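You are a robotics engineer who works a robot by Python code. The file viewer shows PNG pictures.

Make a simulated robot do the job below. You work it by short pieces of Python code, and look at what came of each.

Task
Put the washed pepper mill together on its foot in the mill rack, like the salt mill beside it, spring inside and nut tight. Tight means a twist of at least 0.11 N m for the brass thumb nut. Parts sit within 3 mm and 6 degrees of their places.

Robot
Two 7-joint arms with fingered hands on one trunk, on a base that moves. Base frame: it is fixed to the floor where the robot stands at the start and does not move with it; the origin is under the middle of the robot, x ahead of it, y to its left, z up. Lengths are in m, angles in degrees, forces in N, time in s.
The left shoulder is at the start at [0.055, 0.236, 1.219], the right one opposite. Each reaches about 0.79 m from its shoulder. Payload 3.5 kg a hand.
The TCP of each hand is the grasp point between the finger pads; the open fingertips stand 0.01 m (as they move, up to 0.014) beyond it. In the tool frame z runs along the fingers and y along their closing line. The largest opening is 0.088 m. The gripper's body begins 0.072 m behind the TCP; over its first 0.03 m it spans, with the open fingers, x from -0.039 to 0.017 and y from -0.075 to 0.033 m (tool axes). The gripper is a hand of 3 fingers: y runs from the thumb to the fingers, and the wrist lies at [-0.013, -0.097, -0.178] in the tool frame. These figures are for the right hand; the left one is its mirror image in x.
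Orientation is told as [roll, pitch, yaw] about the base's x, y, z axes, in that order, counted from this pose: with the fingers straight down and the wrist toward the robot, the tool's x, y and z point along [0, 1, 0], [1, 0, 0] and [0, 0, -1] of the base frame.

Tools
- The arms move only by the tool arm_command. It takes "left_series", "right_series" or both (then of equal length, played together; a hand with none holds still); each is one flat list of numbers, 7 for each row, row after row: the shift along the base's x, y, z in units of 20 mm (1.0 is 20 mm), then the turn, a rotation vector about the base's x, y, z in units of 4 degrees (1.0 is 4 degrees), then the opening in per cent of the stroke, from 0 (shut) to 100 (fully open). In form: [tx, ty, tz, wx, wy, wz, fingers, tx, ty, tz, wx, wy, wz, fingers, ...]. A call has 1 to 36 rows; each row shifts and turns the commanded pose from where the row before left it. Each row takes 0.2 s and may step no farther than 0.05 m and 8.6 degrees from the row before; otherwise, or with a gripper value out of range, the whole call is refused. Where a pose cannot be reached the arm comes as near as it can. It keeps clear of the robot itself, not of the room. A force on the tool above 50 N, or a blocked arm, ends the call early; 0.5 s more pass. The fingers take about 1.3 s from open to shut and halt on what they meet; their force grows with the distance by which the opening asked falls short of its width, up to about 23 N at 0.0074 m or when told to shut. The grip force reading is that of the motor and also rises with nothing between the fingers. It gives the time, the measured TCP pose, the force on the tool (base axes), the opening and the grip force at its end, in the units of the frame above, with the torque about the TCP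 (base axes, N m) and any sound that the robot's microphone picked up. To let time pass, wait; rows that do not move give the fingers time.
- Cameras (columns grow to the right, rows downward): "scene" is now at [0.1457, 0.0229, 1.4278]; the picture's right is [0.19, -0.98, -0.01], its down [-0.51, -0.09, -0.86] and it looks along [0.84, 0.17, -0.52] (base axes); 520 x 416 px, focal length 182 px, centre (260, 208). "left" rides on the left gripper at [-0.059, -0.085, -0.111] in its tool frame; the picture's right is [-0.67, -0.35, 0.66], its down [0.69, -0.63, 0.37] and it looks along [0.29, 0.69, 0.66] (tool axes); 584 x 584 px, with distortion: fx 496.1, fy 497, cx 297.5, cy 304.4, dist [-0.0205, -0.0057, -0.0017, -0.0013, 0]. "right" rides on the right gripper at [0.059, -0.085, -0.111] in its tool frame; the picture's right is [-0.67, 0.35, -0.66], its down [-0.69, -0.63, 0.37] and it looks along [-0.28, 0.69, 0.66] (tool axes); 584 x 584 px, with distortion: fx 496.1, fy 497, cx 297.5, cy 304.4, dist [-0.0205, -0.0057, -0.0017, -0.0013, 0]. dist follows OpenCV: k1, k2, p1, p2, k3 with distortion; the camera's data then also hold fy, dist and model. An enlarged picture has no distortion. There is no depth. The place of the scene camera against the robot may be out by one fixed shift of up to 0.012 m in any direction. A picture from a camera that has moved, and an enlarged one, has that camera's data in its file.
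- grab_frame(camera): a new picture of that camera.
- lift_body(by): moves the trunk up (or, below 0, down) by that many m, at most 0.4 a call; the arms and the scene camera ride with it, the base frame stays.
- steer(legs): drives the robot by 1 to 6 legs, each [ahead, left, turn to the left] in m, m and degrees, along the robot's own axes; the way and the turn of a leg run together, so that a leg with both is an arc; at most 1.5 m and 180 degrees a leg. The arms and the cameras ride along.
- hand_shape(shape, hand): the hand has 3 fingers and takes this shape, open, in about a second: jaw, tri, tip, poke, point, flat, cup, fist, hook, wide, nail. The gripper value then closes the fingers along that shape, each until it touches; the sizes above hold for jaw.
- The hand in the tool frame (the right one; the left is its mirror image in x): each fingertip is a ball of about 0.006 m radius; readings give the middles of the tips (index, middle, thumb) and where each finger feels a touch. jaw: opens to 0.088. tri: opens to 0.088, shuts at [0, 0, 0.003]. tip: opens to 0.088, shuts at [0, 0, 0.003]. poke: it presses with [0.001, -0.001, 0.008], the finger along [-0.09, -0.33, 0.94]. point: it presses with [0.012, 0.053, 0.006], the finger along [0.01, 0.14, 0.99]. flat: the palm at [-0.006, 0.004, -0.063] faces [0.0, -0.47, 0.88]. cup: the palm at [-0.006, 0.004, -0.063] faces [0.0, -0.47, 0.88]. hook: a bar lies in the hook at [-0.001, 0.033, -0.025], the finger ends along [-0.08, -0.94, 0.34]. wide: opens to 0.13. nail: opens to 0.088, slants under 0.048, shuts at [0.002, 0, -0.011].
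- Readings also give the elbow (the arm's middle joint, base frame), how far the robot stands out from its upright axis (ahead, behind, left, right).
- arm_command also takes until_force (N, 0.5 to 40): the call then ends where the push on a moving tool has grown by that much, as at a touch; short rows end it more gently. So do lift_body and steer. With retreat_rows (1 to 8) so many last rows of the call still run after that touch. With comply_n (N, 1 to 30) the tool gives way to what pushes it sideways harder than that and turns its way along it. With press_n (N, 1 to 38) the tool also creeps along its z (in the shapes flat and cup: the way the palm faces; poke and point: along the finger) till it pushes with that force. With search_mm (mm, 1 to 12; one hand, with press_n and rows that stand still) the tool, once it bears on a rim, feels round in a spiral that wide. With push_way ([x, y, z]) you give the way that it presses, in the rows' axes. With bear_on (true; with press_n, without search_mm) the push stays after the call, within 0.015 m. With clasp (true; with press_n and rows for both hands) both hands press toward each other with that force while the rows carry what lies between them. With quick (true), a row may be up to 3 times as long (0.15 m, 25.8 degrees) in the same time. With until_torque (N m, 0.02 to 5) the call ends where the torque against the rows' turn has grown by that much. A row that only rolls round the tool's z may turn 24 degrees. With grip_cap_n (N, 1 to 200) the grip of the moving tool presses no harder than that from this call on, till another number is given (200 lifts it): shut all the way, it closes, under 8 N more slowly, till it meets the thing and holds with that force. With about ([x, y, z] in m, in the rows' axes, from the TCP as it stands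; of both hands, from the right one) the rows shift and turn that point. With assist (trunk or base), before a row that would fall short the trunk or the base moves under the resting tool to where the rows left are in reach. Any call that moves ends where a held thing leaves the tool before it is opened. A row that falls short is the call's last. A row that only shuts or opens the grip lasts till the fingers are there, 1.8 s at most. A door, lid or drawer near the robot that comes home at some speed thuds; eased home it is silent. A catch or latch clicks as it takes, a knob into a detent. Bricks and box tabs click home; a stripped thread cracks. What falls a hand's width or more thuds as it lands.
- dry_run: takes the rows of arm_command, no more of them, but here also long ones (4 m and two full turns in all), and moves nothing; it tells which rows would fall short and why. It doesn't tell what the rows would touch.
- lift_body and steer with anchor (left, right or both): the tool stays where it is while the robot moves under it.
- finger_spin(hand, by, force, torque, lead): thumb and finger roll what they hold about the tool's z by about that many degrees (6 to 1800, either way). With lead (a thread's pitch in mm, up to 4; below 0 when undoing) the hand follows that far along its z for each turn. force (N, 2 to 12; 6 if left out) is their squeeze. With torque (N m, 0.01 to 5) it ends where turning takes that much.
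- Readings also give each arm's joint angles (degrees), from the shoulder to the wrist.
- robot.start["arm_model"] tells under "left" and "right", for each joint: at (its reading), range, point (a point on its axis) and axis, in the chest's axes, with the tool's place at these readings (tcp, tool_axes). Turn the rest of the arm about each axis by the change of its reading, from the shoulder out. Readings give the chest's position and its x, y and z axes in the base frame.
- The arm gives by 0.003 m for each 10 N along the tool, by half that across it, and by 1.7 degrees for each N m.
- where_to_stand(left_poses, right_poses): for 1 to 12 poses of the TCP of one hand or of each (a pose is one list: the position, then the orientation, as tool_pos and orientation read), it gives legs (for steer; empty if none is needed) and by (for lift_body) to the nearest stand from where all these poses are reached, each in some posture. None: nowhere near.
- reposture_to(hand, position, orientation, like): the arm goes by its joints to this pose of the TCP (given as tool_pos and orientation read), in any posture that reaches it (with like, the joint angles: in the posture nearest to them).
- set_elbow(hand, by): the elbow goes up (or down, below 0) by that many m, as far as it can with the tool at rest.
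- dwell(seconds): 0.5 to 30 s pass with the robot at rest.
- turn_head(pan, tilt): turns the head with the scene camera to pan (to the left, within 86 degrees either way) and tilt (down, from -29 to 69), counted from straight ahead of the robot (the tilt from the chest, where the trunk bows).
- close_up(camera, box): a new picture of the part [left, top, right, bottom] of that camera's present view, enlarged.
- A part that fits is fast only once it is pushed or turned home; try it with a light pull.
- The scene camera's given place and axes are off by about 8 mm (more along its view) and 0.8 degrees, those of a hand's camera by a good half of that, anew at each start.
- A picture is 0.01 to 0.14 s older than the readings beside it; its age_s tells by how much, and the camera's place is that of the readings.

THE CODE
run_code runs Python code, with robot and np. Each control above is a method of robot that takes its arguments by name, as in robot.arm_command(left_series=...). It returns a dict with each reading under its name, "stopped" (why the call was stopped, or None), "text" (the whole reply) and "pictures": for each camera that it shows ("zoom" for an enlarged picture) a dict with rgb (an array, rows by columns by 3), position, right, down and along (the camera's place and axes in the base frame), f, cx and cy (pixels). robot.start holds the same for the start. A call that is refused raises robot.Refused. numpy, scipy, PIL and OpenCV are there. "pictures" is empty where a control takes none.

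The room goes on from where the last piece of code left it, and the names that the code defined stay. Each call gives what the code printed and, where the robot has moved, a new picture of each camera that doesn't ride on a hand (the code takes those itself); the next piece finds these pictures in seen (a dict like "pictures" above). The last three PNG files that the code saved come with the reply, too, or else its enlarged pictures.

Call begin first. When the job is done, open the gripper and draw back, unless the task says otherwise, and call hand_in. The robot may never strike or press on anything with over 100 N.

Request:
begin()

```text
The code runs in /workdir/runs/start0.
time_s: 0.0
left_tool_pos: [0.3686, 0.2239, 1.1727]
left_orientation: [-0.1, 0.0, 0.0]
left_ft_force: [-0.6, 0.3, -0.5]
left_wrist_torque: [0.03, -0.01, 0.04]
left_finger_gap: 0.0878
left_grasp_force: 0.0
left_shape: jaw
left_fingertips: [[-0.0048, 0.0492, 0.002], [0.0083, 0.05, 0.003], [0.0001, -0.05, 0.0021]]
left_joint angles: [80.2, 88.3, -40.6, 140.6, 119.7, -108.2, 108.3]
left_elbow: [0.1784, 0.5002, 1.2929]
right_tool_pos: [0.5287, -0.187, 1.1467]
right_orientation: [-0.1, 0.2, 0.0]
right_ft_force: [0.0, -0.6, -0.5]
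right_wrist_torque: [-0.01, 0.04, 0.0]
right_finger_gap: 0.0874
right_grasp_force: 0.0
right_shape: jaw
right_fingertips: [[0.0046, 0.0488, 0.0016], [-0.0097, 0.0504, 0.003], [-0.0003, -0.0502, 0.0008]]
right_joint angles: [70.0, -15.8, 32.4, 107.6, 40.2, -162.8, 50.1]
right_elbow: [0.3003, -0.1111, 1.0862]
trunk travel left (down, up): [-0.282, 0.172]
robot x, y, heading: [0.0034, -0.0015, -0.0]
stands out: [0.593, 0.264, 0.563, 0.318]
chest position: [-0.0024, 0.001, 1.2058]
chest axes: [[0.9966, -0.0001, -0.0824], [0.0, 1.0, -0.0011], [0.0824, 0.0011, 0.9966]]
head pan, tilt: [11.0, 26.4]
at 0 s; pictures: scene
```

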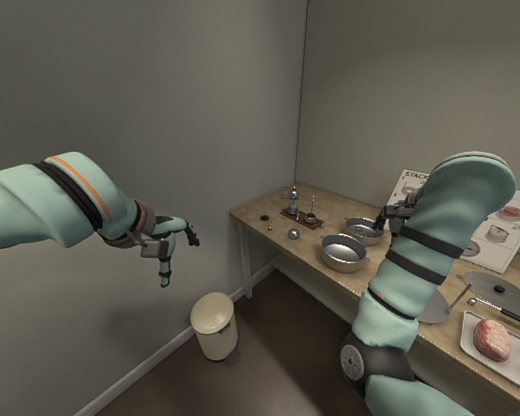

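```python
print(robot.start.keys())
print(robot.start['arm_model'])
r=robot.close_up(camera="scene", box=[245,175,335,247])
print(r['text'])
p=r['pictures']['zoom']; print({k:(v if k!='rgb' else v.shape) for k,v in p.items()})
```

```text
dict_keys(['stopped', 'text', 'time_s', 'left_tool_pos', 'left_orientation', 'left_ft_force', 'left_wrist_torque', 'left_finger_gap', 'left_grasp_force', 'left_shape', 'left_fingertips', 'left_joint angles', 'left_elbow', 'right_tool_pos', 'right_orientation', 'right_ft_force', 'right_wrist_torque', 'right_finger_gap', 'right_grasp_force', 'right_shape', 'right_fingertips', 'right_joint angles', 'right_elbow', 'trunk travel left (down, up)', 'robot x, y, heading', 'stands out', 'chest position', 'chest axes', 'head pan, tilt', 'pictures', 'arm_model'])
{'left': {'at': [80.19, 88.3, -40.63, 140.57, 119.7, -108.23, 108.34], 'range': [[-66.0, 170.0], [-23.0, 147.0], [-147.0, 147.0], [2.0, 144.0], [-164.0, 164.0], [-164.0, 164.0], [-172.0, 172.0]], 'point': [[0.0368, 0.1716, 0.0012], [0.0564, 0.2341, 0.0171], [0.0852, 0.3173, 0.0378], [0.1735, 0.4999, 0.102], [0.2159, 0.4202, 0.1345], [0.2589, 0.2337, 0.1685], [0.2955, 0.2338, 0.1275]], 'axis': [[0.0008, -0.955, -0.2966], [0.1679, -0.2922, 0.9415], [-0.3183, -0.92, -0.2288], [0.5987, -0.008, -0.8009], [-0.221, 0.9595, -0.1747], [-0.9465, 0.2715, -0.1746], [-0.6665, -0.0015, 0.7456]], 'slides': [False, False, False, False, False, False, False], 'tcp': [0.3703, 0.2213, -0.0006], 'tool_axes': [[-0.0013, 1.0, 0.0009], [0.9965, 0.0012, 0.0836], [0.0836, 0.001, -0.9965]]}, 'right': {'at': [69.99, -15.8, 32.42, 107.6, 40.24, -162.78, 50.14], 'range': [[-66.0, 170.0], [-23.0, 147.0], [-147.0, 147.0], [2.0, 144.0], [-164.0, 164.0], [-164.0, 164.0], [-172.0, 172.0]], 'point': [[0.0369, -0.1744, 0.0008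], [0.0555, -0.2379, 0.0133], [0.1268, -0.1985, -0.0258], [0.3094, -0.1131, -0.0939], [0.3631, -0.1348, -0.0175], [0.4207, -0.2023, 0.1555], [0.4574, -0.2022, 0.1145]], 'axis': [[-0.0007, -0.9557, 0.2944], [-0.3398, -0.2767, -0.8989], [0.7892, 0.4359, -0.4325], [0.2496, -0.8712, -0.4226], [0.2963, -0.3468, 0.8899], [0.8289, -0.5551, 0.0698], [0.6667, 0.0007, -0.7454]], 'slides': [False, False, False, False, False, False, False], 'tcp': [0.5322, -0.1894, -0.0136], 'tool_axes': [[0.0001, 1.0, 0.001], [0.9965, -0.0002, 0.0839], [0.0839, 0.001, -0.9965]]}}
5.78 times; it has an f, cx and cy of its own
{'position': array([0.1457, 0.0229, 1.4278]), 'right': array([ 0.1898, -0.9817, -0.0146]), 'down': array([-0.5091, -0.0857, -0.8564]), 'along': array([ 0.8395,  0.17  , -0.5161]), 'f': 1051.7, 'cx': 86.7, 'cy': 190.7, 'age_s': 0.048, 'rgb': (416, 520, 3)}
at 0 s; pictures: 002_zoom.png
```

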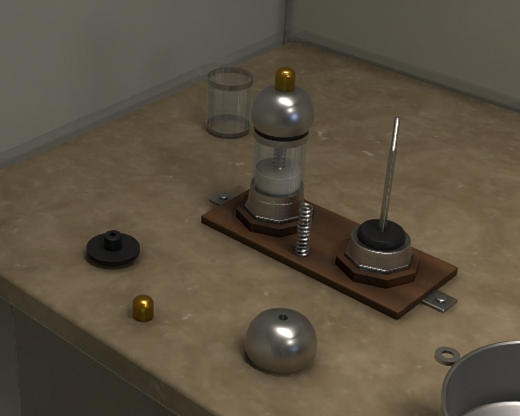

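```python
import cv2, json
from PIL import Image
from scipy.spatial.transform import Rotation as Rot
np.set_printoptions(precision=4, suppress=True)
def ray(p,u,v):
    if 'dist' in p and p['dist'] is not None and np.any(p['dist']):
        K=np.array([[p['f'],0,p['cx']],[0,p.get('fy',p['f']),p['cy']],[0,0,1]],float)
        x,y=cv2.undistortPoints(np.array([[[u,v]]],float),K,np.array(p['dist'],float))[0,0]
    else:
        x=(u-p['cx'])/p['f']; y=(v-p['cy'])/p.get('fy',p['f'])
    d=np.array(p['along'])+x*np.array(p['right'])+y*np.array(p['down'])
    return np.array(p['position'],float), d/np.linalg.norm(d)
def onz(p,u,v,z):
    o,d=ray(p,u,v); return o+d*(z-o[2])/d[2]
def proj(p,X):
    X=np.array(X,float)-np.array(p['position'])
    x,y,z=X@np.array(p['right']),X@np.array(p['down']),X@np.array(p['along'])
    x/=z;y/=z
    if 'dist' in p and p['dist'] is not None and np.any(p['dist']):
        k1,k2,p1,p2,k3=p['dist']; r2=x*x+y*y
        f=1+k1*r2+k2*r2*r2+k3*r2**3
        x,y=x*f+2*p1*x*y+p2*(r2+2*x*x), y*f+p1*(r2+2*y*y)+2*p2*x*y
    return np.array([p['f']*x+p['cx'], p.get('fy',p['f'])*y+p['cy']])
def tri(obs):
    A=np.zeros((3,3));b=np.zeros(3);rs=[]
    for p,u,v in obs:
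        o,d=ray(p,u,v);M=np.eye(3)-np.outer(d,d);A+=M;b+=M@o;rs.append((o,d))
    X=np.linalg.solve(A,b)
    return X,[float(np.linalg.norm(np.cross(X-o,d))) for o,d in rs]
def save(p,name,s=1):
    im=p['rgb'] if isinstance(p,dict) else p
    if s!=1: im=cv2.resize(im,None,fx=s,fy=s,interpolation=cv2.INTER_CUBIC)
    Image.fromarray(im).save(name)
P={}
P['z0']=p
P['s0']=robot.start['pictures']['scene']
r=robot.turn_head(pan=-25,tilt=30); print(r['text'])
P['s1']=robot.grab_frame(camera='scene')['pictures']['scene']; save(P['s1'],'a.png',2)
r=robot.turn_head(pan=-70,tilt=35)
P['s2']=robot.grab_frame(camera='scene')['pictures']['scene']; save(P['s2'],'b.png',2)
r=robot.turn_head(pan=5,tilt=35)
for z in (0.7,0.75,0.8,0.85,0.9):
    print(z,onz(P['s0'],229,211,z),onz(P['s0'],297,182,z),onz(P['s0'],360,302,z), onz(P['s0'],311,220,z))
print(onz(P['s0'],249,298,0),onz(P['s0'],220,362,0), onz(P['s0'],80,415,0), onz(P['s0'],280,265,0))
```

```text
time_s: 1.4
left_tool_pos: [0.3685, 0.224, 1.1723]
left_orientation: [-0.1, 0.0, 0.0]
left_ft_force: [0.4, 0.0, 0.1]
left_wrist_torque: [-0.04, 0.04, 0.03]
left_finger_gap: 0.0878
left_grasp_force: 0.1
left_shape: jaw
left_fingertips: [[-0.0048, 0.0492, 0.002], [0.0083, 0.05, 0.003], [0.0001, -0.05, 0.0021]]
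left_joint angles: [80.1, 88.4, -40.6, 140.6, 119.7, -108.1, 108.3]
left_elbow: [0.1784, 0.5002, 1.2929]
right_tool_pos: [0.5288, -0.1872, 1.1469]
right_orientation: [-0.1, 0.2, 0.0]
right_ft_force: [-0.1, 0.4, -0.2]
right_wrist_torque: [0.01, -0.01, 0.0]
right_finger_gap: 0.0874
right_grasp_force: 0.0
right_shape: jaw
right_fingertips: [[0.0046, 0.0488, 0.0016], [-0.0097, 0.0504, 0.003], [-0.0003, -0.0502, 0.0008]]
right_joint angles: [70.1, -15.8, 32.5, 107.5, 40.2, -162.8, 50.1]
right_elbow: [0.3003, -0.1111, 1.0862]
trunk travel left (down, up): [-0.282, 0.172]
robot x, y, heading: [0.0034, -0.0015, -0.0]
stands out: [0.593, 0.264, 0.563, 0.318]
chest position: [-0.0024, 0.001, 1.2058]
chest axes: [[0.9966, -0.0001, -0.0824], [0.0, 1.0, -0.0011], [0.0824, 0.0011, 0.9966]]
head pan, tilt: [-25.0, 30.1]
0.7 [1.2473 0.486  0.7   ] [ 1.89   -0.0089  0.7   ] [ 0.6584 -0.2886  0.7   ] [ 1.23   -0.1169  0.7   ]
0.75 [1.1716 0.4542 0.75  ] [ 1.7702 -0.0067  0.75  ] [ 0.6232 -0.2672  0.75  ] [ 1.1555 -0.1073  0.75  ]
0.8 [1.0959 0.4224 0.8   ] [ 1.6503 -0.0045  0.8   ] [ 0.588  -0.2458  0.8   ] [ 1.081  -0.0977  0.8   ]
0.85 [1.0203 0.3906 0.85  ] [ 1.5305 -0.0023  0.85  ] [ 0.5528 -0.2244  0.85  ] [ 1.0065 -0.0881  0.85  ]
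0.9 [0.9446 0.3587 0.9   ] [ 1.4107 -0.0002  0.9   ] [ 0.5175 -0.203   0.9   ] [ 0.932  -0.0785  0.9   ]
[1.0222 0.3073 0.    ] [0.5691 0.3843 0.    ] [0.2161 1.0325 0.    ] [1.4191 0.087  0.    ]
at 5 s; pictures: scene, a.png, b.png
```

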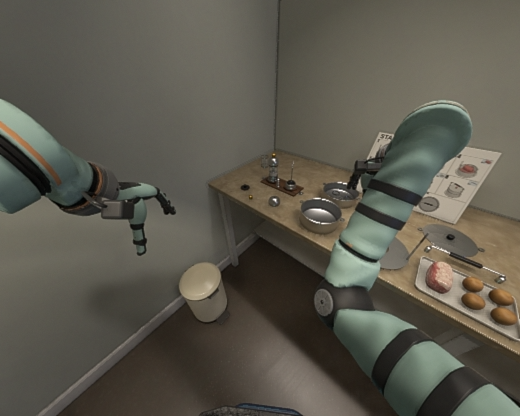

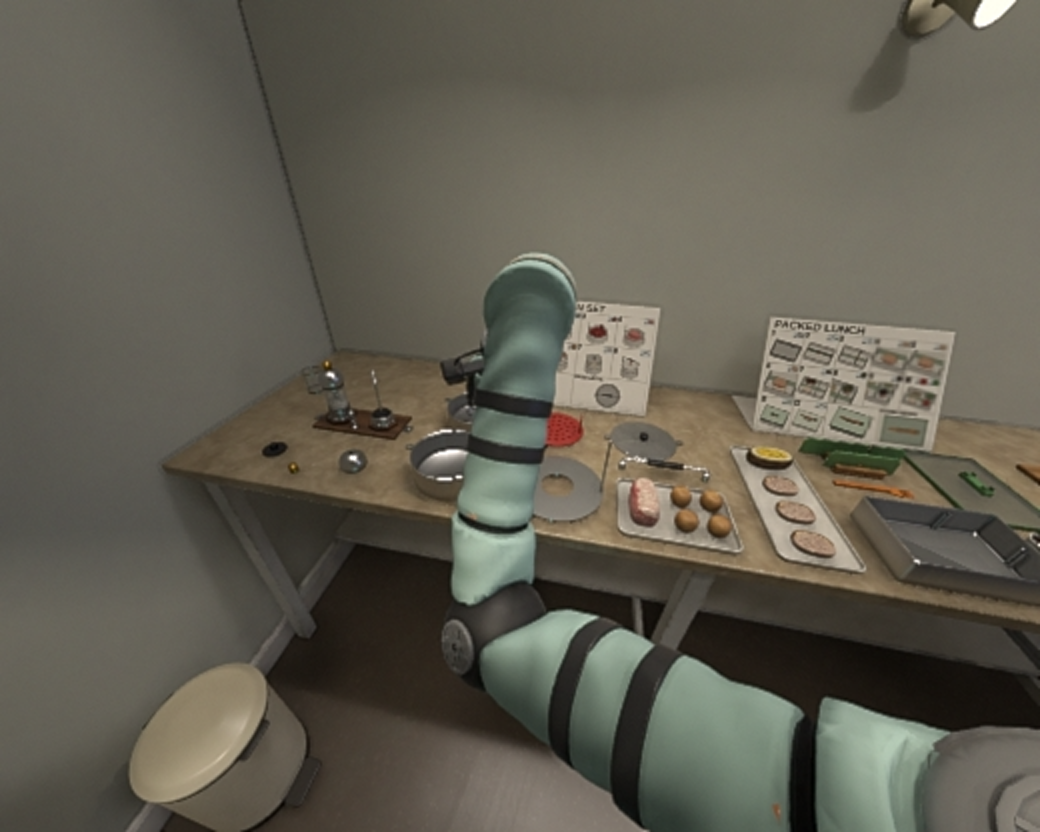

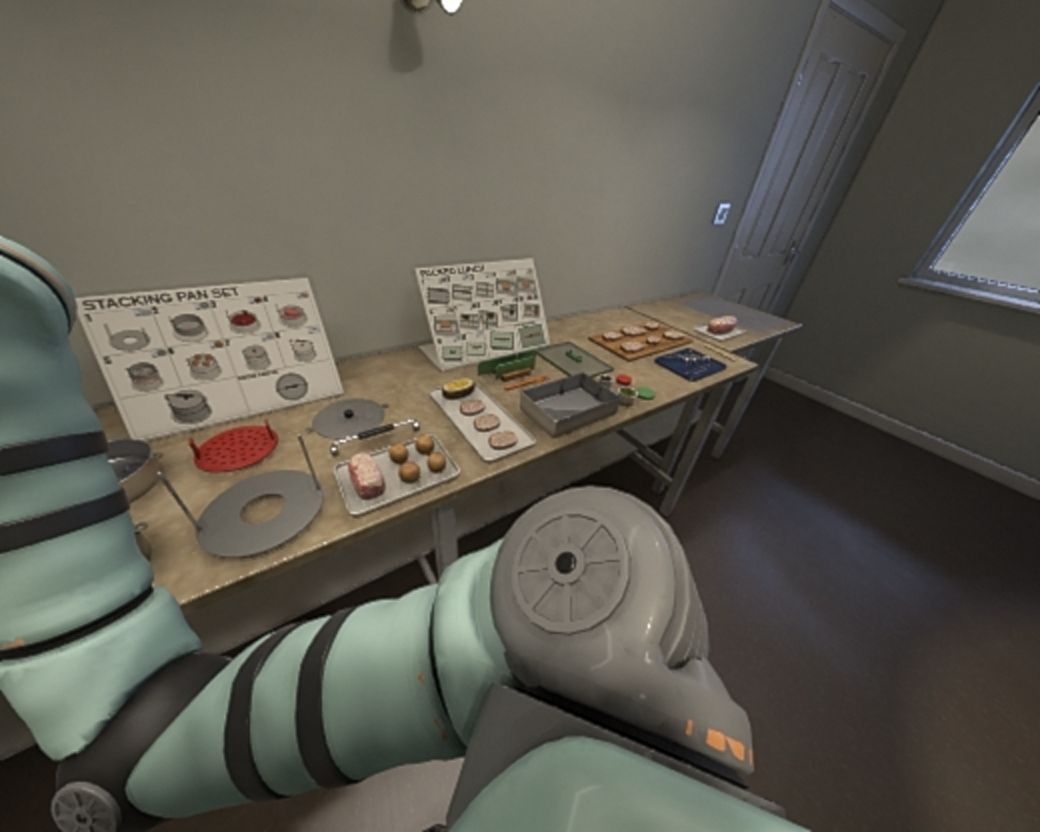

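```python
r=robot.turn_head(pan=20,tilt=60)
P['s3']=robot.grab_frame(camera='scene')['pictures']['scene']; save(P['s3'],'a.png',2)
r=robot.turn_head(pan=10,tilt=35)
P['z1']=robot.close_up(camera="scene", box=[160,130,360,340])['pictures']['zoom']; save(P['z1'],'b.png',2)
print(P['z1']['rgb'].shape)
for nm in ['left','right']:
    P[nm+'0']=robot.grab_frame(camera=nm)['pictures'][nm]
print({k:(v if k!='rgb' else v.shape) for k,v in P['left0'].items()})
save(np.hstack([P['left0']['rgb'],P['right0']['rgb']]),'c.png')
```

```text
(416, 520, 3)
{'position': array([0.2857, 0.1654, 1.2826]), 'right': array([-0.3491, -0.6729, -0.6521]), 'down': array([-0.6312,  0.6832, -0.3671]), 'along': array([ 0.6926,  0.2836, -0.6633]), 'f': 496.1, 'cx': 297.5, 'cy': 304.4, 'fy': 497.0, 'dist': array([-0.0205, -0.0057, -0.0017, -0.0013,  0.    ]), 'model': 'radial', 'age_s': 0.03, 'rgb': (584, 584, 3)}
at 7 s; pictures: scene, a.png, b.png, c.png
```

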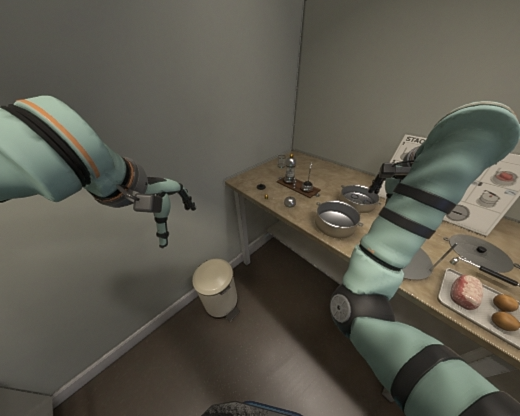

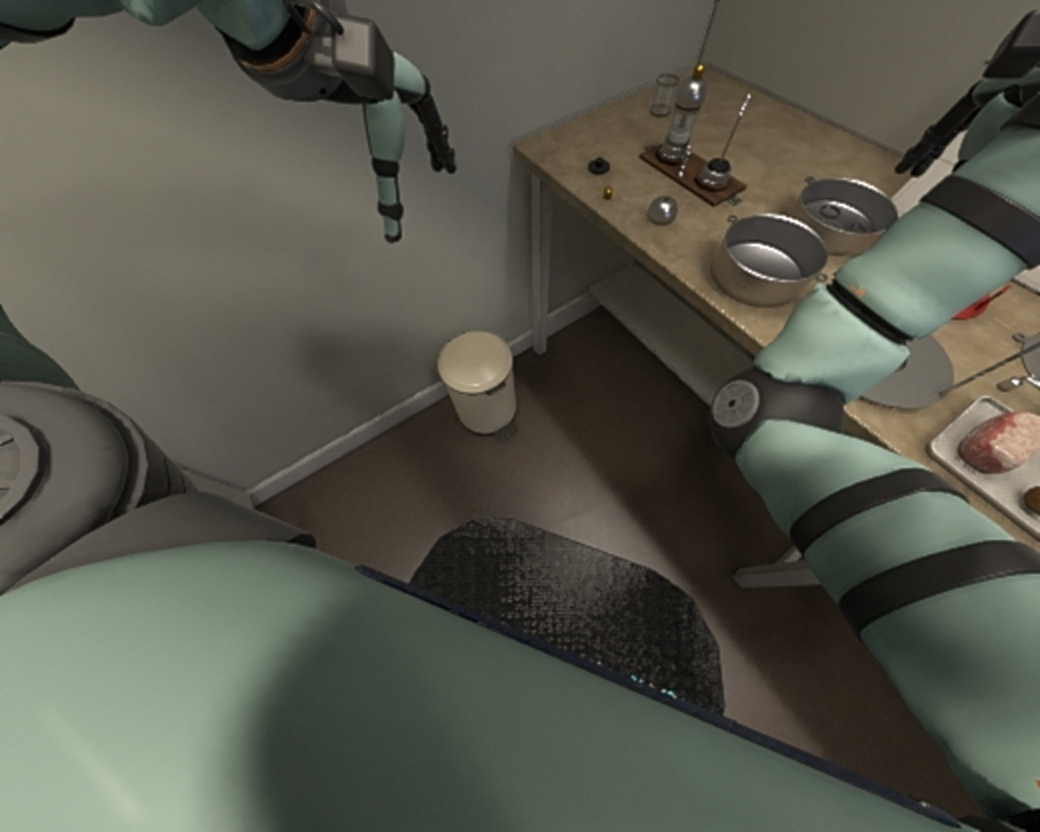

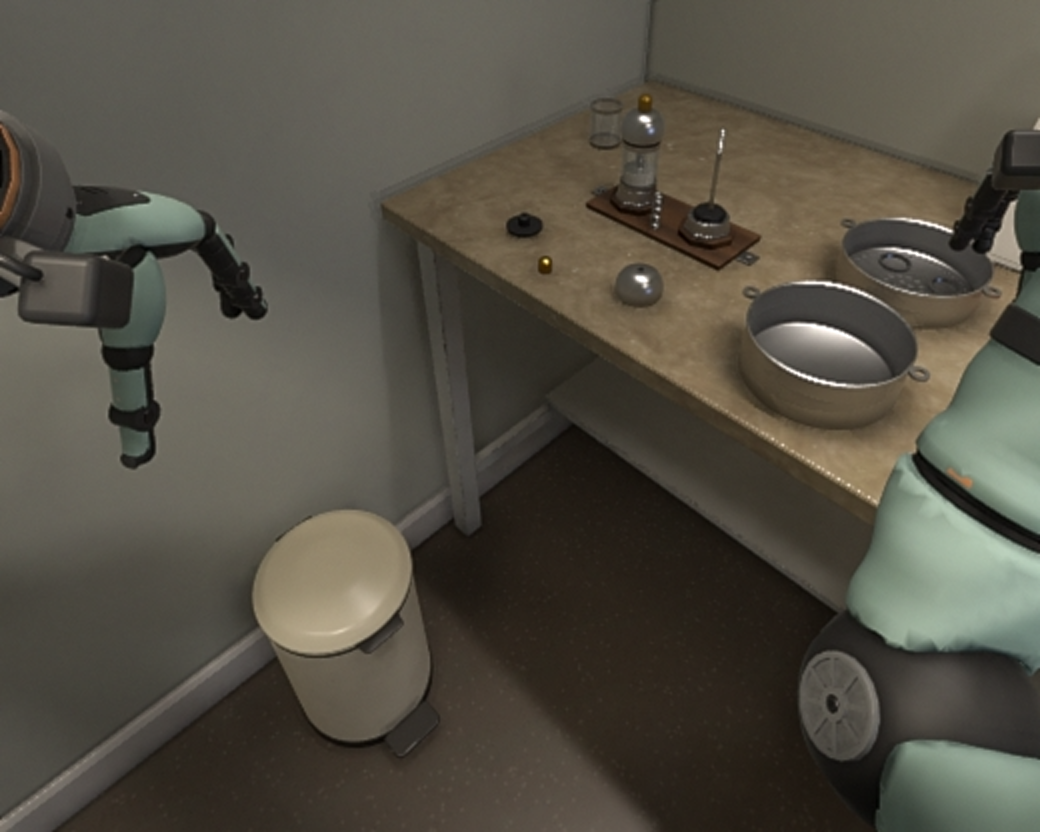

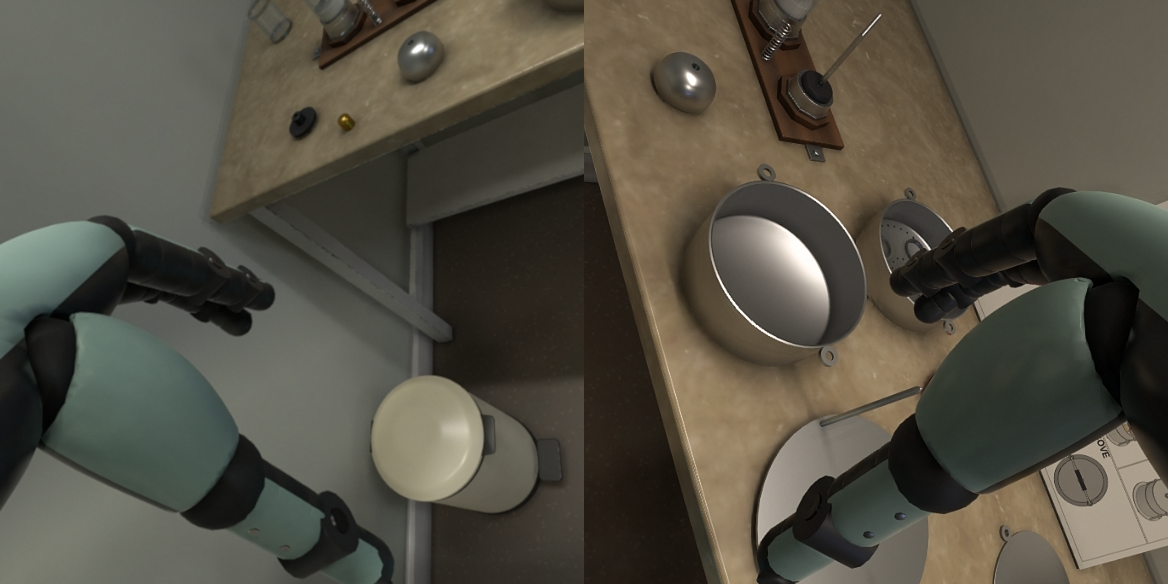

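```python
L,R_,z0,z1=P['left0'],P['right0'],P['z0'],P['z1']
print('domehole',tri([(L,412,42),(R_,112,67),(z0,283,317)]))
print('corner',tri([(L,211,218),(z1,383/2,205/2)]))
print('nut',tri([(L,346,122),(z0,143,307)]))
print('disc',tri([(L,303,123),(z0,113,250)]))
print('shaft top',tri([(R_,880-584,15),(z0,397,118)]))
print('rack corner',tri([(R_,843-584,147),(z0,457,268)]))
print('rack corner',tri([(R_,780-584,137),(z0,399,309)]))
print('rack corner',tri([(L,320,64),(z0,202,217)]))
print('binlid',tri([(L,427,438),(z1,333/2,578/2)]))
print('pedal',tri([(L,549,460),(z1,413/2,728/2)]))
print('leg',tri([(L,450,340),(z1,468/2,533/2)]))
for u,v in [(480,520),(440,545),(650,572),(700,610),(722,660)]:
    print(onz(P['s3'],u/2,v/2,0.2),onz(P['s3'],u/2,v/2,0.3))
```

```text
domehole (array([0.8652, 0.0128, 0.8938]), [0.010354781380715234, 0.006044128028939882, 0.016299930269127686])
corner (array([0.9996, 0.3902, 0.8684]), [0.014643233699827772, 0.01464323369982784])
nut (array([0.9286, 0.1347, 0.8399]), [0.013878981859812838, 0.013878981859812702])
disc (array([1.0025, 0.1779, 0.8497]), [0.015057512152073937, 0.015057512152073885])
shaft top (array([ 0.9231, -0.0733,  1.0484]), [0.00548664188917124, 0.005486641889170861])
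rack corner (array([ 0.9229, -0.1381,  0.9162]), [0.009121924169421258, 0.00912192416942121])
rack corner (array([ 0.8668, -0.0875,  0.9068]), [0.007665335458461778, 0.007665335458461948])
rack corner (array([1.0535, 0.0952, 0.8656]), [0.01529585074878182, 0.01529585074878185])
binlid (array([ 0.8847,  0.5768, -0.0262]), [0.004877405047320103, 0.0048774050473199045])
pedal (array([ 0.77  ,  0.4107, -0.456 ]), [0.005769172206273061, 0.005769172206272683])
leg (array([ 1.4078,  0.4318, -0.5964]), [0.013809226002052586, 0.013809226002051915])
[0.2379 0.2451 0.2   ] [0.2266 0.2266 0.3   ]
[0.127  0.3323 0.2   ] [0.1251 0.3064 0.3   ]
[ 0.2693 -0.2849  0.2   ] [ 0.2553 -0.2582  0.3   ]
[ 0.2192 -0.4356  0.2   ] [ 0.2095 -0.3961  0.3   ]
[ 0.1196 -0.5072  0.2   ] [ 0.1184 -0.4616  0.3   ]
at 7 s; pictures: none, as the robot has not moved
```

```python
a=onz(z1,383/2,205/2,0.87); b=onz(P['s2'],757/2,367/2,0.87); c=onz(P['s1'],165/2,466/2,0.87); d=onz(P['s1'],1039/2,608/2,0.87)
print(a,b,c,d, np.degrees(np.arctan2(*(a-b)[[1,0]]))-90, np.degrees(np.arctan2(*(c-d)[[1,0]]))-90)
th=np.radians(-37.5); H=np.array([np.cos(th),np.sin(th),0]); N=np.array([-np.sin(th),np.cos(th),0])
def hn(X): return np.array([X@H,X@N,X[2]])
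for nm,X in dict(corner=a,far=b,pedal=onz(z1,402/2,757/2,0.02),pedal2=onz(z1,440/2,720/2,0.02),binfront=onz(z1,350/2,742/2,0),binr=onz(z1,430/2,680/2,0),leg=onz(z1,468/2,533/2,0),wall1=onz(z1,30/2,825/2,0),wall2=onz(z1,540/2,445/2,0),
  leg2=onz(P['s3'],737/2,578/2,0), foot=onz(z0,381,262,0.88), salt=onz(z0,276,215,.88), glass=onz(z0,229,127,.87),disc=onz(z0,113,252,.87),nut=onz(z0,143,315,.87),dome=onz(z0,281,355,.87),spring=onz(z0,302,253,.88), back=onz(z0,288,42,.87)).items():
    print(nm,hn(X))
```

```text
[0.9776 0.3727 0.87  ] [-0.3595 -1.4349  0.87  ] [0.9713 0.379  0.87  ] [ 0.0559 -0.9455  0.87  ] -36.49141250798161 -34.647087340415105
corner [0.5487 0.8908 0.87  ]
far [ 0.5883 -1.3572  0.87  ]
pedal [0.2482 0.5928 0.02  ]
pedal2 [0.333  0.5953 0.02  ]
binfront [0.1962 0.6827 0.    ]
binr [0.3656 0.6711 0.    ]
leg [0.6199 0.8675 0.    ]
wall1 [-0.262  0.937  0.   ]
wall2 [0.9102 0.9383 0.    ]
leg2 [ 0.6765 -0.2595  0.    ]
foot [0.8103 0.5187 0.88  ]
salt [0.8026 0.6336 0.88  ]
glass [0.9213 0.7997 0.87  ]
disc [0.6539 0.705  0.87  ]
nut [0.6079 0.6174 0.87  ]
dome [0.6537 0.5038 0.87  ]
spring [0.7697 0.5758 0.88  ]
back [1.161  0.9095 0.87  ]
at 7 s; pictures: none, as the robot has not moved
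```

```python
R0=np.array([[0,1,0],[1,0,0],[0,0,-1]],float).T
def o2R(o): return Rot.from_euler('xyz',o,degrees=True).as_matrix()@R0
def R2o(R): return Rot.from_matrix(R@R0.T).as_euler('xyz',degrees=True)
S={'last':robot.start,'grip':{'left':100,'right':100}}
def upd(r):
    if 'left_tool_pos' in r: S['last']=r
    return r
def pose(h):
    r=S['last']; return np.array(r[h+'_tool_pos'],float), o2R(r[h+'_orientation'])
def rows(h,pos=None,R=None,g=None,step=0.02,rstep=5,n=None,frm=None):
    p0,Rr=frm if frm is not None else pose(h)
    pos=p0 if pos is None else np.array(pos,float); R=Rr if R is None else R
    d=pos-p0; w=Rot.from_matrix(R@Rr.T).as_rotvec(degrees=True)
    if n is None: n=max(1,int(np.ceil(np.linalg.norm(d)/step)),int(np.ceil(np.linalg.norm(w)/rstep)))
    g=S['grip'][h] if g is None else g
    return [list(d/n/0.02)+list(w/n/4)+[g] for i in range(n)]
def flat(rs): return [float(x) for r in rs for x in r]
def brief(r,h):
    print(h,'t',r['time_s'],'pos',r[h+'_tool_pos'],'ori',r[h+'_orientation'],'F',r[h+'_ft_force'],'T',r[h+'_wrist_torque'],'gap',r[h+'_finger_gap'],'gf',r[h+'_grasp_force'],'stopped',r['stopped'])
    known=('time_s','left_','right_','trunk travel','robot x','stands out','chest','head pan')
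    for l in r['text'].split('\n'):
        if not l.startswith(known) or 'touch' in l: print('   >',l)
def run(h,rs,quiet=False,**kw):
    for i in range(0,len(rs),36):
        r=upd(robot.arm_command(**{h+'_series':flat(rs[i:i+36])},**kw))
        S['grip'][h]=rs[min(i+35,len(rs)-1)][6]
        if r['stopped']: break
    if not quiet: brief(r,h)
    return r
def move(h,pos=None,R=None,g=None,step=0.02,rstep=5,n=None,quiet=False,**kw):
    return run(h,rows(h,pos,R,g,step,rstep,n),quiet,**kw)
def dry(h,pos=None,R=None,step=0.04,rstep=8):
    r=robot.dry_run(**{h+'_series':flat(rows(h,pos,R,None,step,rstep)[:36])}); print(r['text']); return r
def grab(c,name=None):
    p=robot.grab_frame(camera=c)['pictures'][c]
    if name: P[name]=p
    return p
upd(robot.dwell(seconds=0.5))
dry('left',[0.38,0.224,1.1],o2R([0,50,0]))
```

```text
every row is in reach
left fingertips at the last pose, as now bent (base frame): [[0.409, 0.218, 1.064], [0.409, 0.232, 1.062], [0.346, 0.223, 1.14]]
at 8 s; pictures: scene
```

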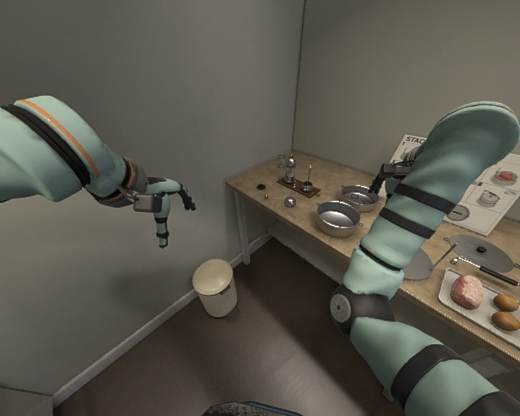

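```python
move('left',[0.38,0.224,1.1],o2R([0,55,0]),rstep=7)
save(grab('left','lb'),'a.png',1.5)
```

```text
left t 10.6 pos [0.3794, 0.2236, 1.1014] ori [0.5, 54.9, 0.4] F [0.6, -0.2, 0.2] T [0.01, 0.0, 0.02] gap 0.0878 gf 0.0 stopped None
   > left joints allow a turn about the tool's z of: [30.0, -30.0]
at 11 s; pictures: scene, a.png
```

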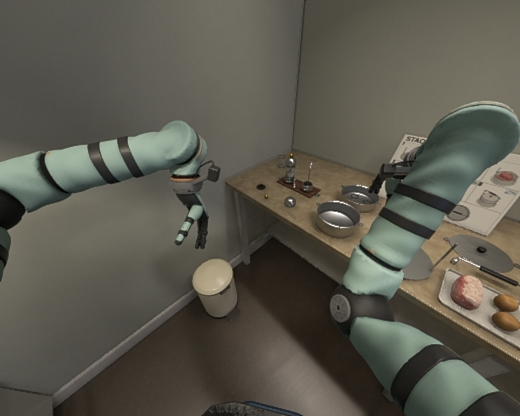

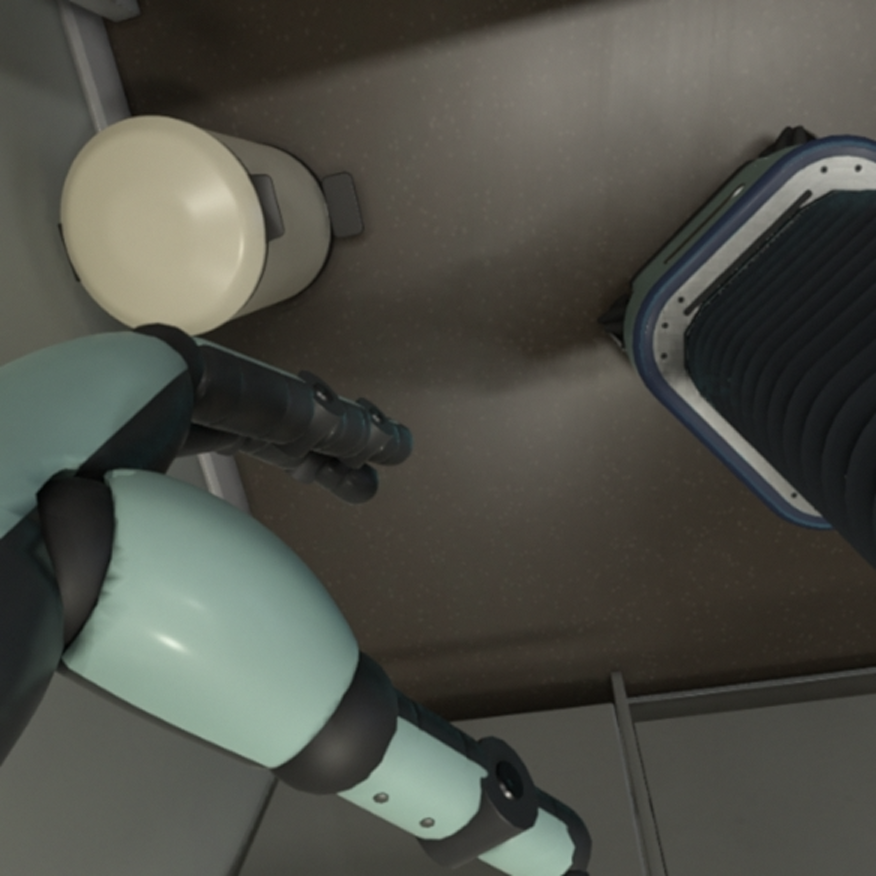

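```python
p=P['lb']
print('wheelL',onz(p,600/1.5,322/1.5,0.04),'wheelR',onz(p,795/1.5,128/1.5,0.04))
for u,v in [(632,330),(660,395),(790,520),(820,137),(700,235)]: print(onz(p,u/1.5,v/1.5,0.25))
th=np.radians(-36); H=np.array([np.cos(th),np.sin(th),0]); N=np.array([-np.sin(th),np.cos(th),0])
for u,v in [(350,174),(362,232),(330,240)]: print('pedal',hn(onz(p,u/1.5,v/1.5,0.02)))
print('leg',hn(onz(p,135/1.5,15/1.5,0.0)))
def T(h,n,z): return h*H+n*N+np.array([0,0,z])
for nm,X in dict(corner=a,far=b,foot=onz(z0,381,262,0.88), salt=onz(z0,276,215,.88), glass=onz(z0,229,127,.87),disc=onz(z0,113,252,.87),nut=onz(z0,143,315,.87),dome=onz(z0,281,355,.87),spring=onz(z0,302,253,.88), back=onz(z0,288,42,.87)).items():
    print(nm,hn(X))
move('left',[0.3686, 0.2239, 1.1727],o2R([0,0,0]),rstep=7)
```

```text
wheelL [0.2174 0.1948 0.04  ] wheelR [ 0.213  -0.1875  0.04  ]
[0.2161 0.1685 0.25  ]
[0.1271 0.2025 0.25  ]
[-0.1304  0.2007  0.25  ]
[ 0.2208 -0.1388  0.25  ]
[0.2405 0.0309 0.25  ]
pedal [0.3571 0.6269 0.02  ]
pedal [0.2694 0.6289 0.02  ]
pedal [0.268  0.6826 0.02  ]
leg [0.6522 0.9031 0.    ]
corner [0.5719 0.8761 0.87  ]
far [ 0.5526 -1.3722  0.87  ]
foot [0.8236 0.4973 0.88  ]
salt [0.8189 0.6124 0.88  ]
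glass [0.9419 0.7753 0.87  ]
disc [0.6721 0.6876 0.87  ]
nut [0.6239 0.6013 0.87  ]
dome [0.6666 0.4865 0.87  ]
spring [0.7845 0.5554 0.88  ]
back [1.1844 0.8788 0.87  ]
left t 12.7 pos [0.3678, 0.2221, 1.1733] ori [0.0, -0.2, -0.1] F [-0.2, 0.6, 0.2] T [-0.01, 0.02, 0.02] gap 0.0878 gf 0.1 stopped None
   > left joints allow a turn about the tool's z of: [100.0, -40.0]
at 13 s; pictures: scene
```

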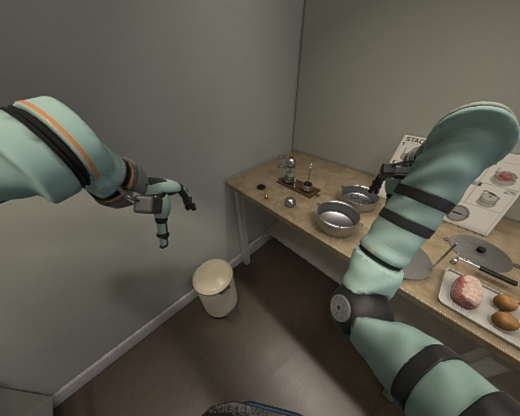

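```python
r=upd(robot.steer(legs=[[0,0,-28]])); print(r['robot x, y, heading'],r['stopped'])
x,y,hd=r['robot x, y, heading']; tg=T(0.25,0.27,0); d=tg[:2]-[x,y]; c,s=np.cos(np.radians(hd)),np.sin(np.radians(hd))
r=upd(robot.steer(legs=[[float(c*d[0]+s*d[1]),float(-s*d[0]+c*d[1]),0]])); print(r['text'])
r=upd(robot.turn_head(pan=20,tilt=38))
save(grab('scene','s4'),'a.png',2)
```

```text
[-0.0039, 0.0005, -28.1] None
time_s: 17.1
left_tool_pos: [0.7973, 0.0951, 1.1718]
left_orientation: [-0.1, 0.2, -28.2]
left_ft_force: [-1.2, -0.5, -0.1]
left_wrist_torque: [0.04, 0.01, -0.03]
left_finger_gap: 0.0878
left_grasp_force: 0.0
left_shape: jaw
left_fingertips: [[-0.0048, 0.0492, 0.002], [0.0083, 0.05, 0.003], [0.0001, -0.05, 0.0021]]
left_joint angles: [80.7, 88.4, -41.2, 140.8, 119.7, -107.9, 108.4]
left_elbow: [0.7591, 0.4324, 1.2985]
right_tool_pos: [0.7473, -0.342, 1.1474]
right_orientation: [-0.2, 0.2, -28.1]
right_ft_force: [0.1, -0.5, -0.1]
right_wrist_torque: [0.01, 0.01, 0.03]
right_finger_gap: 0.0875
right_grasp_force: 0.0
right_shape: jaw
right_fingertips: [[0.0046, 0.0488, 0.0016], [-0.0097, 0.0504, 0.003], [-0.0003, -0.0502, 0.0008]]
right_joint angles: [70.0, -15.8, 32.5, 107.4, 40.0, -162.6, 49.9]
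right_elbow: [0.578, -0.1679, 1.088]
trunk travel left (down, up): [-0.283, 0.172]
robot x, y, heading: [0.3666, 0.0702, -28.0]
stands out: [0.595, 0.259, 0.563, 0.317]
chest position: [0.3669, 0.0755, 1.2069]
chest axes: [[0.8787, -0.4701, -0.0833], [0.4716, 0.8818, -0.0018], [0.0743, -0.0377, 0.9965]]
head pan, tilt: [10.0, 35.1]
at 18 s; pictures: scene, a.png
```

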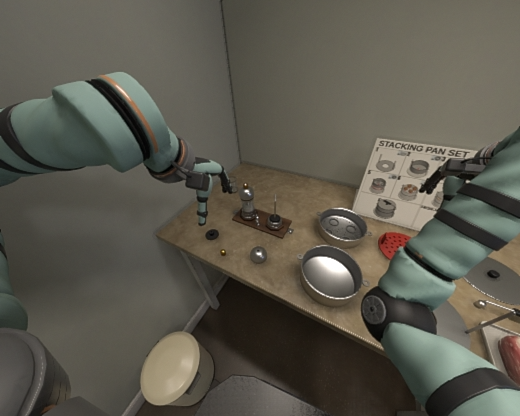

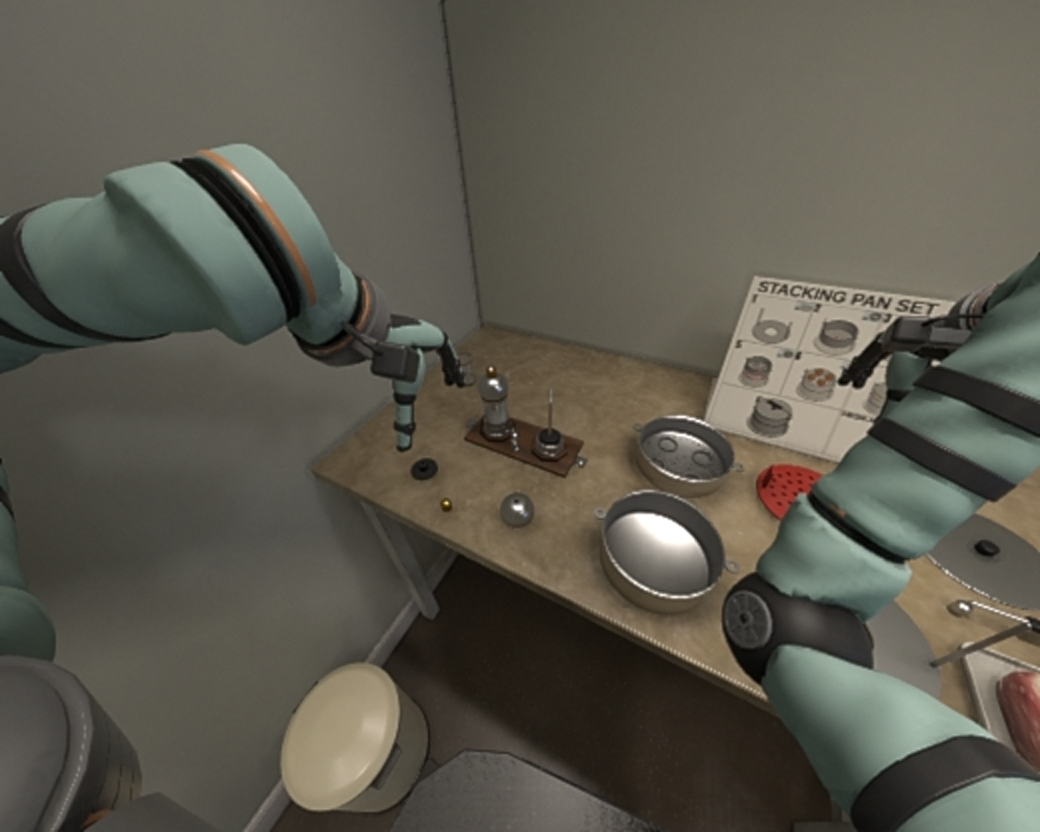

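```python
def zoom(c,box,name=None):
    p=robot.close_up(camera=c,box=[int(round(b)) for b in box])['pictures']['zoom']
    if name: P[name]=p
    return p
save(zoom('scene',[212,170,300,240],'z2'),'a.png',2)
save(zoom('scene',[196,205,284,275],'z3'),'b.png',2)
save(grab('left','l1'),'c.png',1.5)
```

```text
at 18 s; pictures: a.png, b.png, c.png
```

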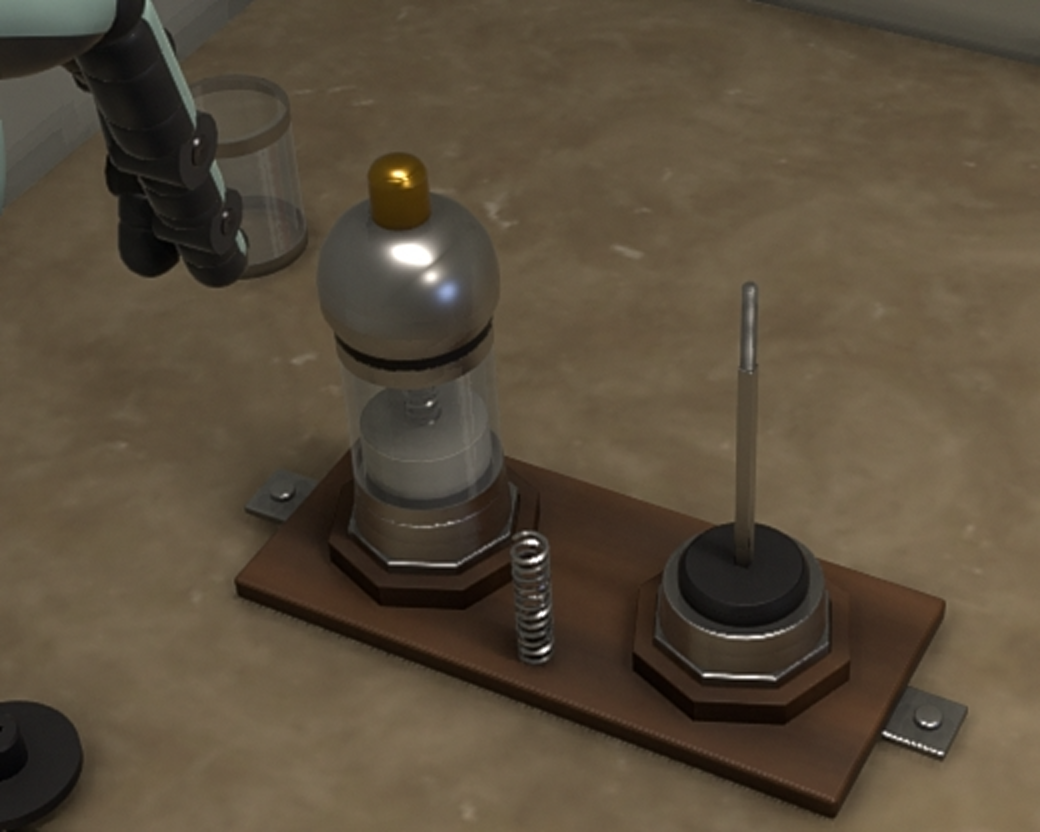

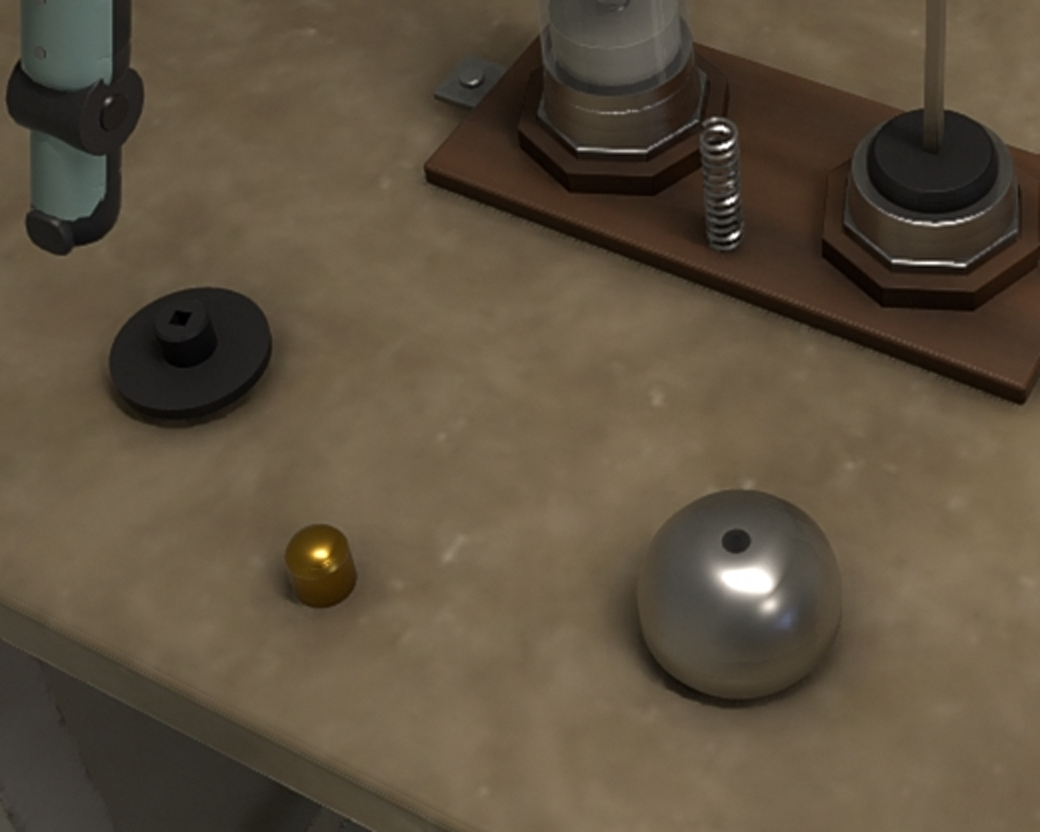

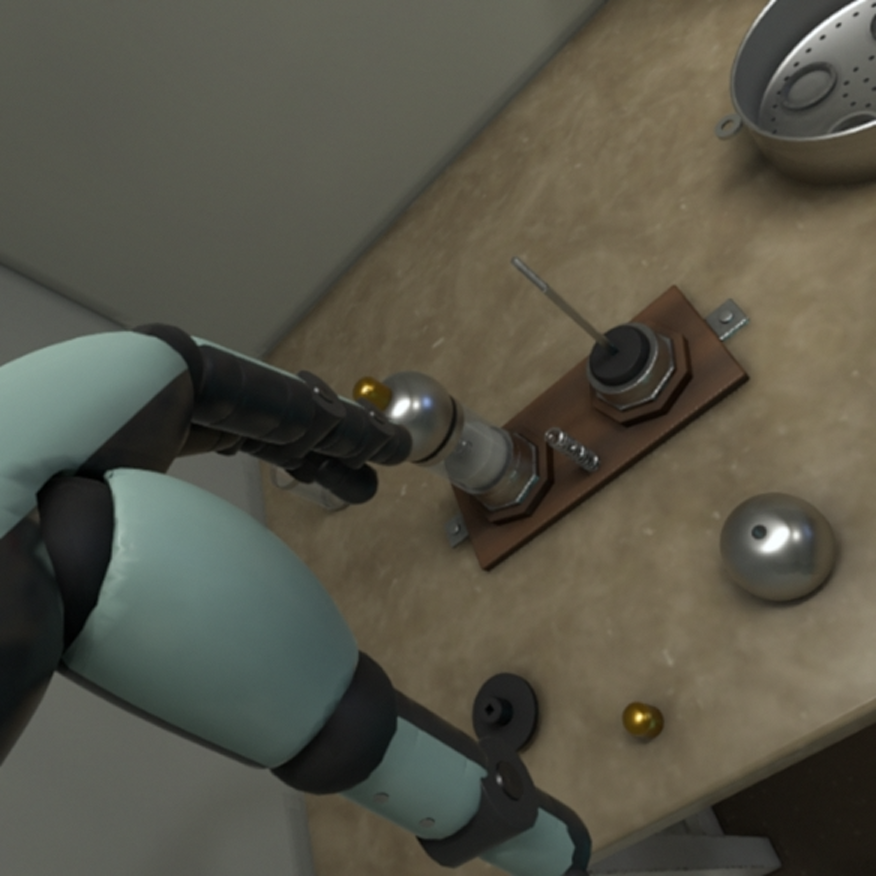

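```python
l1,z2,z3=P['l1'],P['z2'],P['z3']
E={}
def t2(nm,*obs):
    X,res=tri(obs); E[nm]=X; print(nm,X,hn(X),np.round(res,4))
t2('tip',(l1,516/1.5,261/1.5),(z2,750/2,287/2))
t2('shaftbase',(l1,613/1.5,350/1.5),(z2,744/2,563/2))
t2('domehole',(l1,759/1.5,532/1.5),(z3,736/2,541/2))
t2('dischole',(l1,490/1.5,709/1.5),(z3,181/2,318/2))
t2('springtop',(l1,553/1.5,436/1.5),(z2,529/2,545/2))
t2('boltR',(l1,727/1.5,317/1.5),(z2,928/2,716/2))
t2('boltL',(l1,455/1.5,529/1.5),(z2,282/2,490/2))
t2('nut',(l1,643/1.5,721/1.5),(z3,321/2,565/2))
t2('saltnut',(l1,372/1.5,392/1.5),(z2,400/2,188/2))
def look(c,X,size,name=None,p=None):
    p=grab(c) if p is None else p
    u,v=proj(p,X); d=(np.array(X)-p['position'])@p['along']; hw=size/d*p['f']/2
    hh,ww=p['rgb'].shape[:2]
    hx=hw*ww/hh
    u=np.clip(u,hx,ww-hx); v=np.clip(v,hw,hh-hw)
    return zoom(c,[u-hx,v-hw,u+hx,v+hw],name)
a_=look('left',E['tip']-[0,0,0.02],0.09,'l1tip'); b_=look('left',E['dischole'],0.09,'l1disc')
print({k:(v if k!='rgb' else v.shape) for k,v in a_.items()})
save(np.hstack([a_['rgb'],b_['rgb']]),'a.png')
```

```text
tip [ 1.0395 -0.0829  0.9823] [0.8897 0.5439 0.9823] [0.008 0.008]
shaftbase [ 1.0697 -0.0945  0.8246] [0.921  0.5523 0.8246] [0.0094 0.0094]
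domehole [0.9226 0.0026 0.7912] [0.7449 0.5443 0.7912] [0.0041 0.0041]
dischole [1.1795 0.2364 0.6478] [0.8153 0.8845 0.6478] [0.0023 0.0023]
springtop [ 1.1015 -0.0157  0.814 ] [0.9004 0.6347 0.814 ] [0.0079 0.0079]
boltR [ 1.0187 -0.157   0.7779] [0.9164 0.4718 0.7779] [0.0069 0.0069]
boltL [1.3557 0.091  0.6225] [1.0433 0.8705 0.6225] [0.008 0.008]
nut [0.9865 0.1585 0.7148] [0.7049 0.7081 0.7148] [0.0005 0.0005]
saltnut [1.0729 0.0277 1.0131] [0.8516 0.6531 1.0131] [0.0093 0.0093]
{'position': array([0.6944, 0.0824, 1.2818]), 'right': array([-0.6249, -0.4251, -0.6549]), 'down': array([-0.2298,  0.9018, -0.3661]), 'along': array([ 0.7462, -0.0783, -0.6611]), 'f': 3102.3, 'cx': -122.2, 'cy': 1010.0, 'age_s': 0.03, 'rgb': (584, 584, 3)}
at 18 s; pictures: a.png
```

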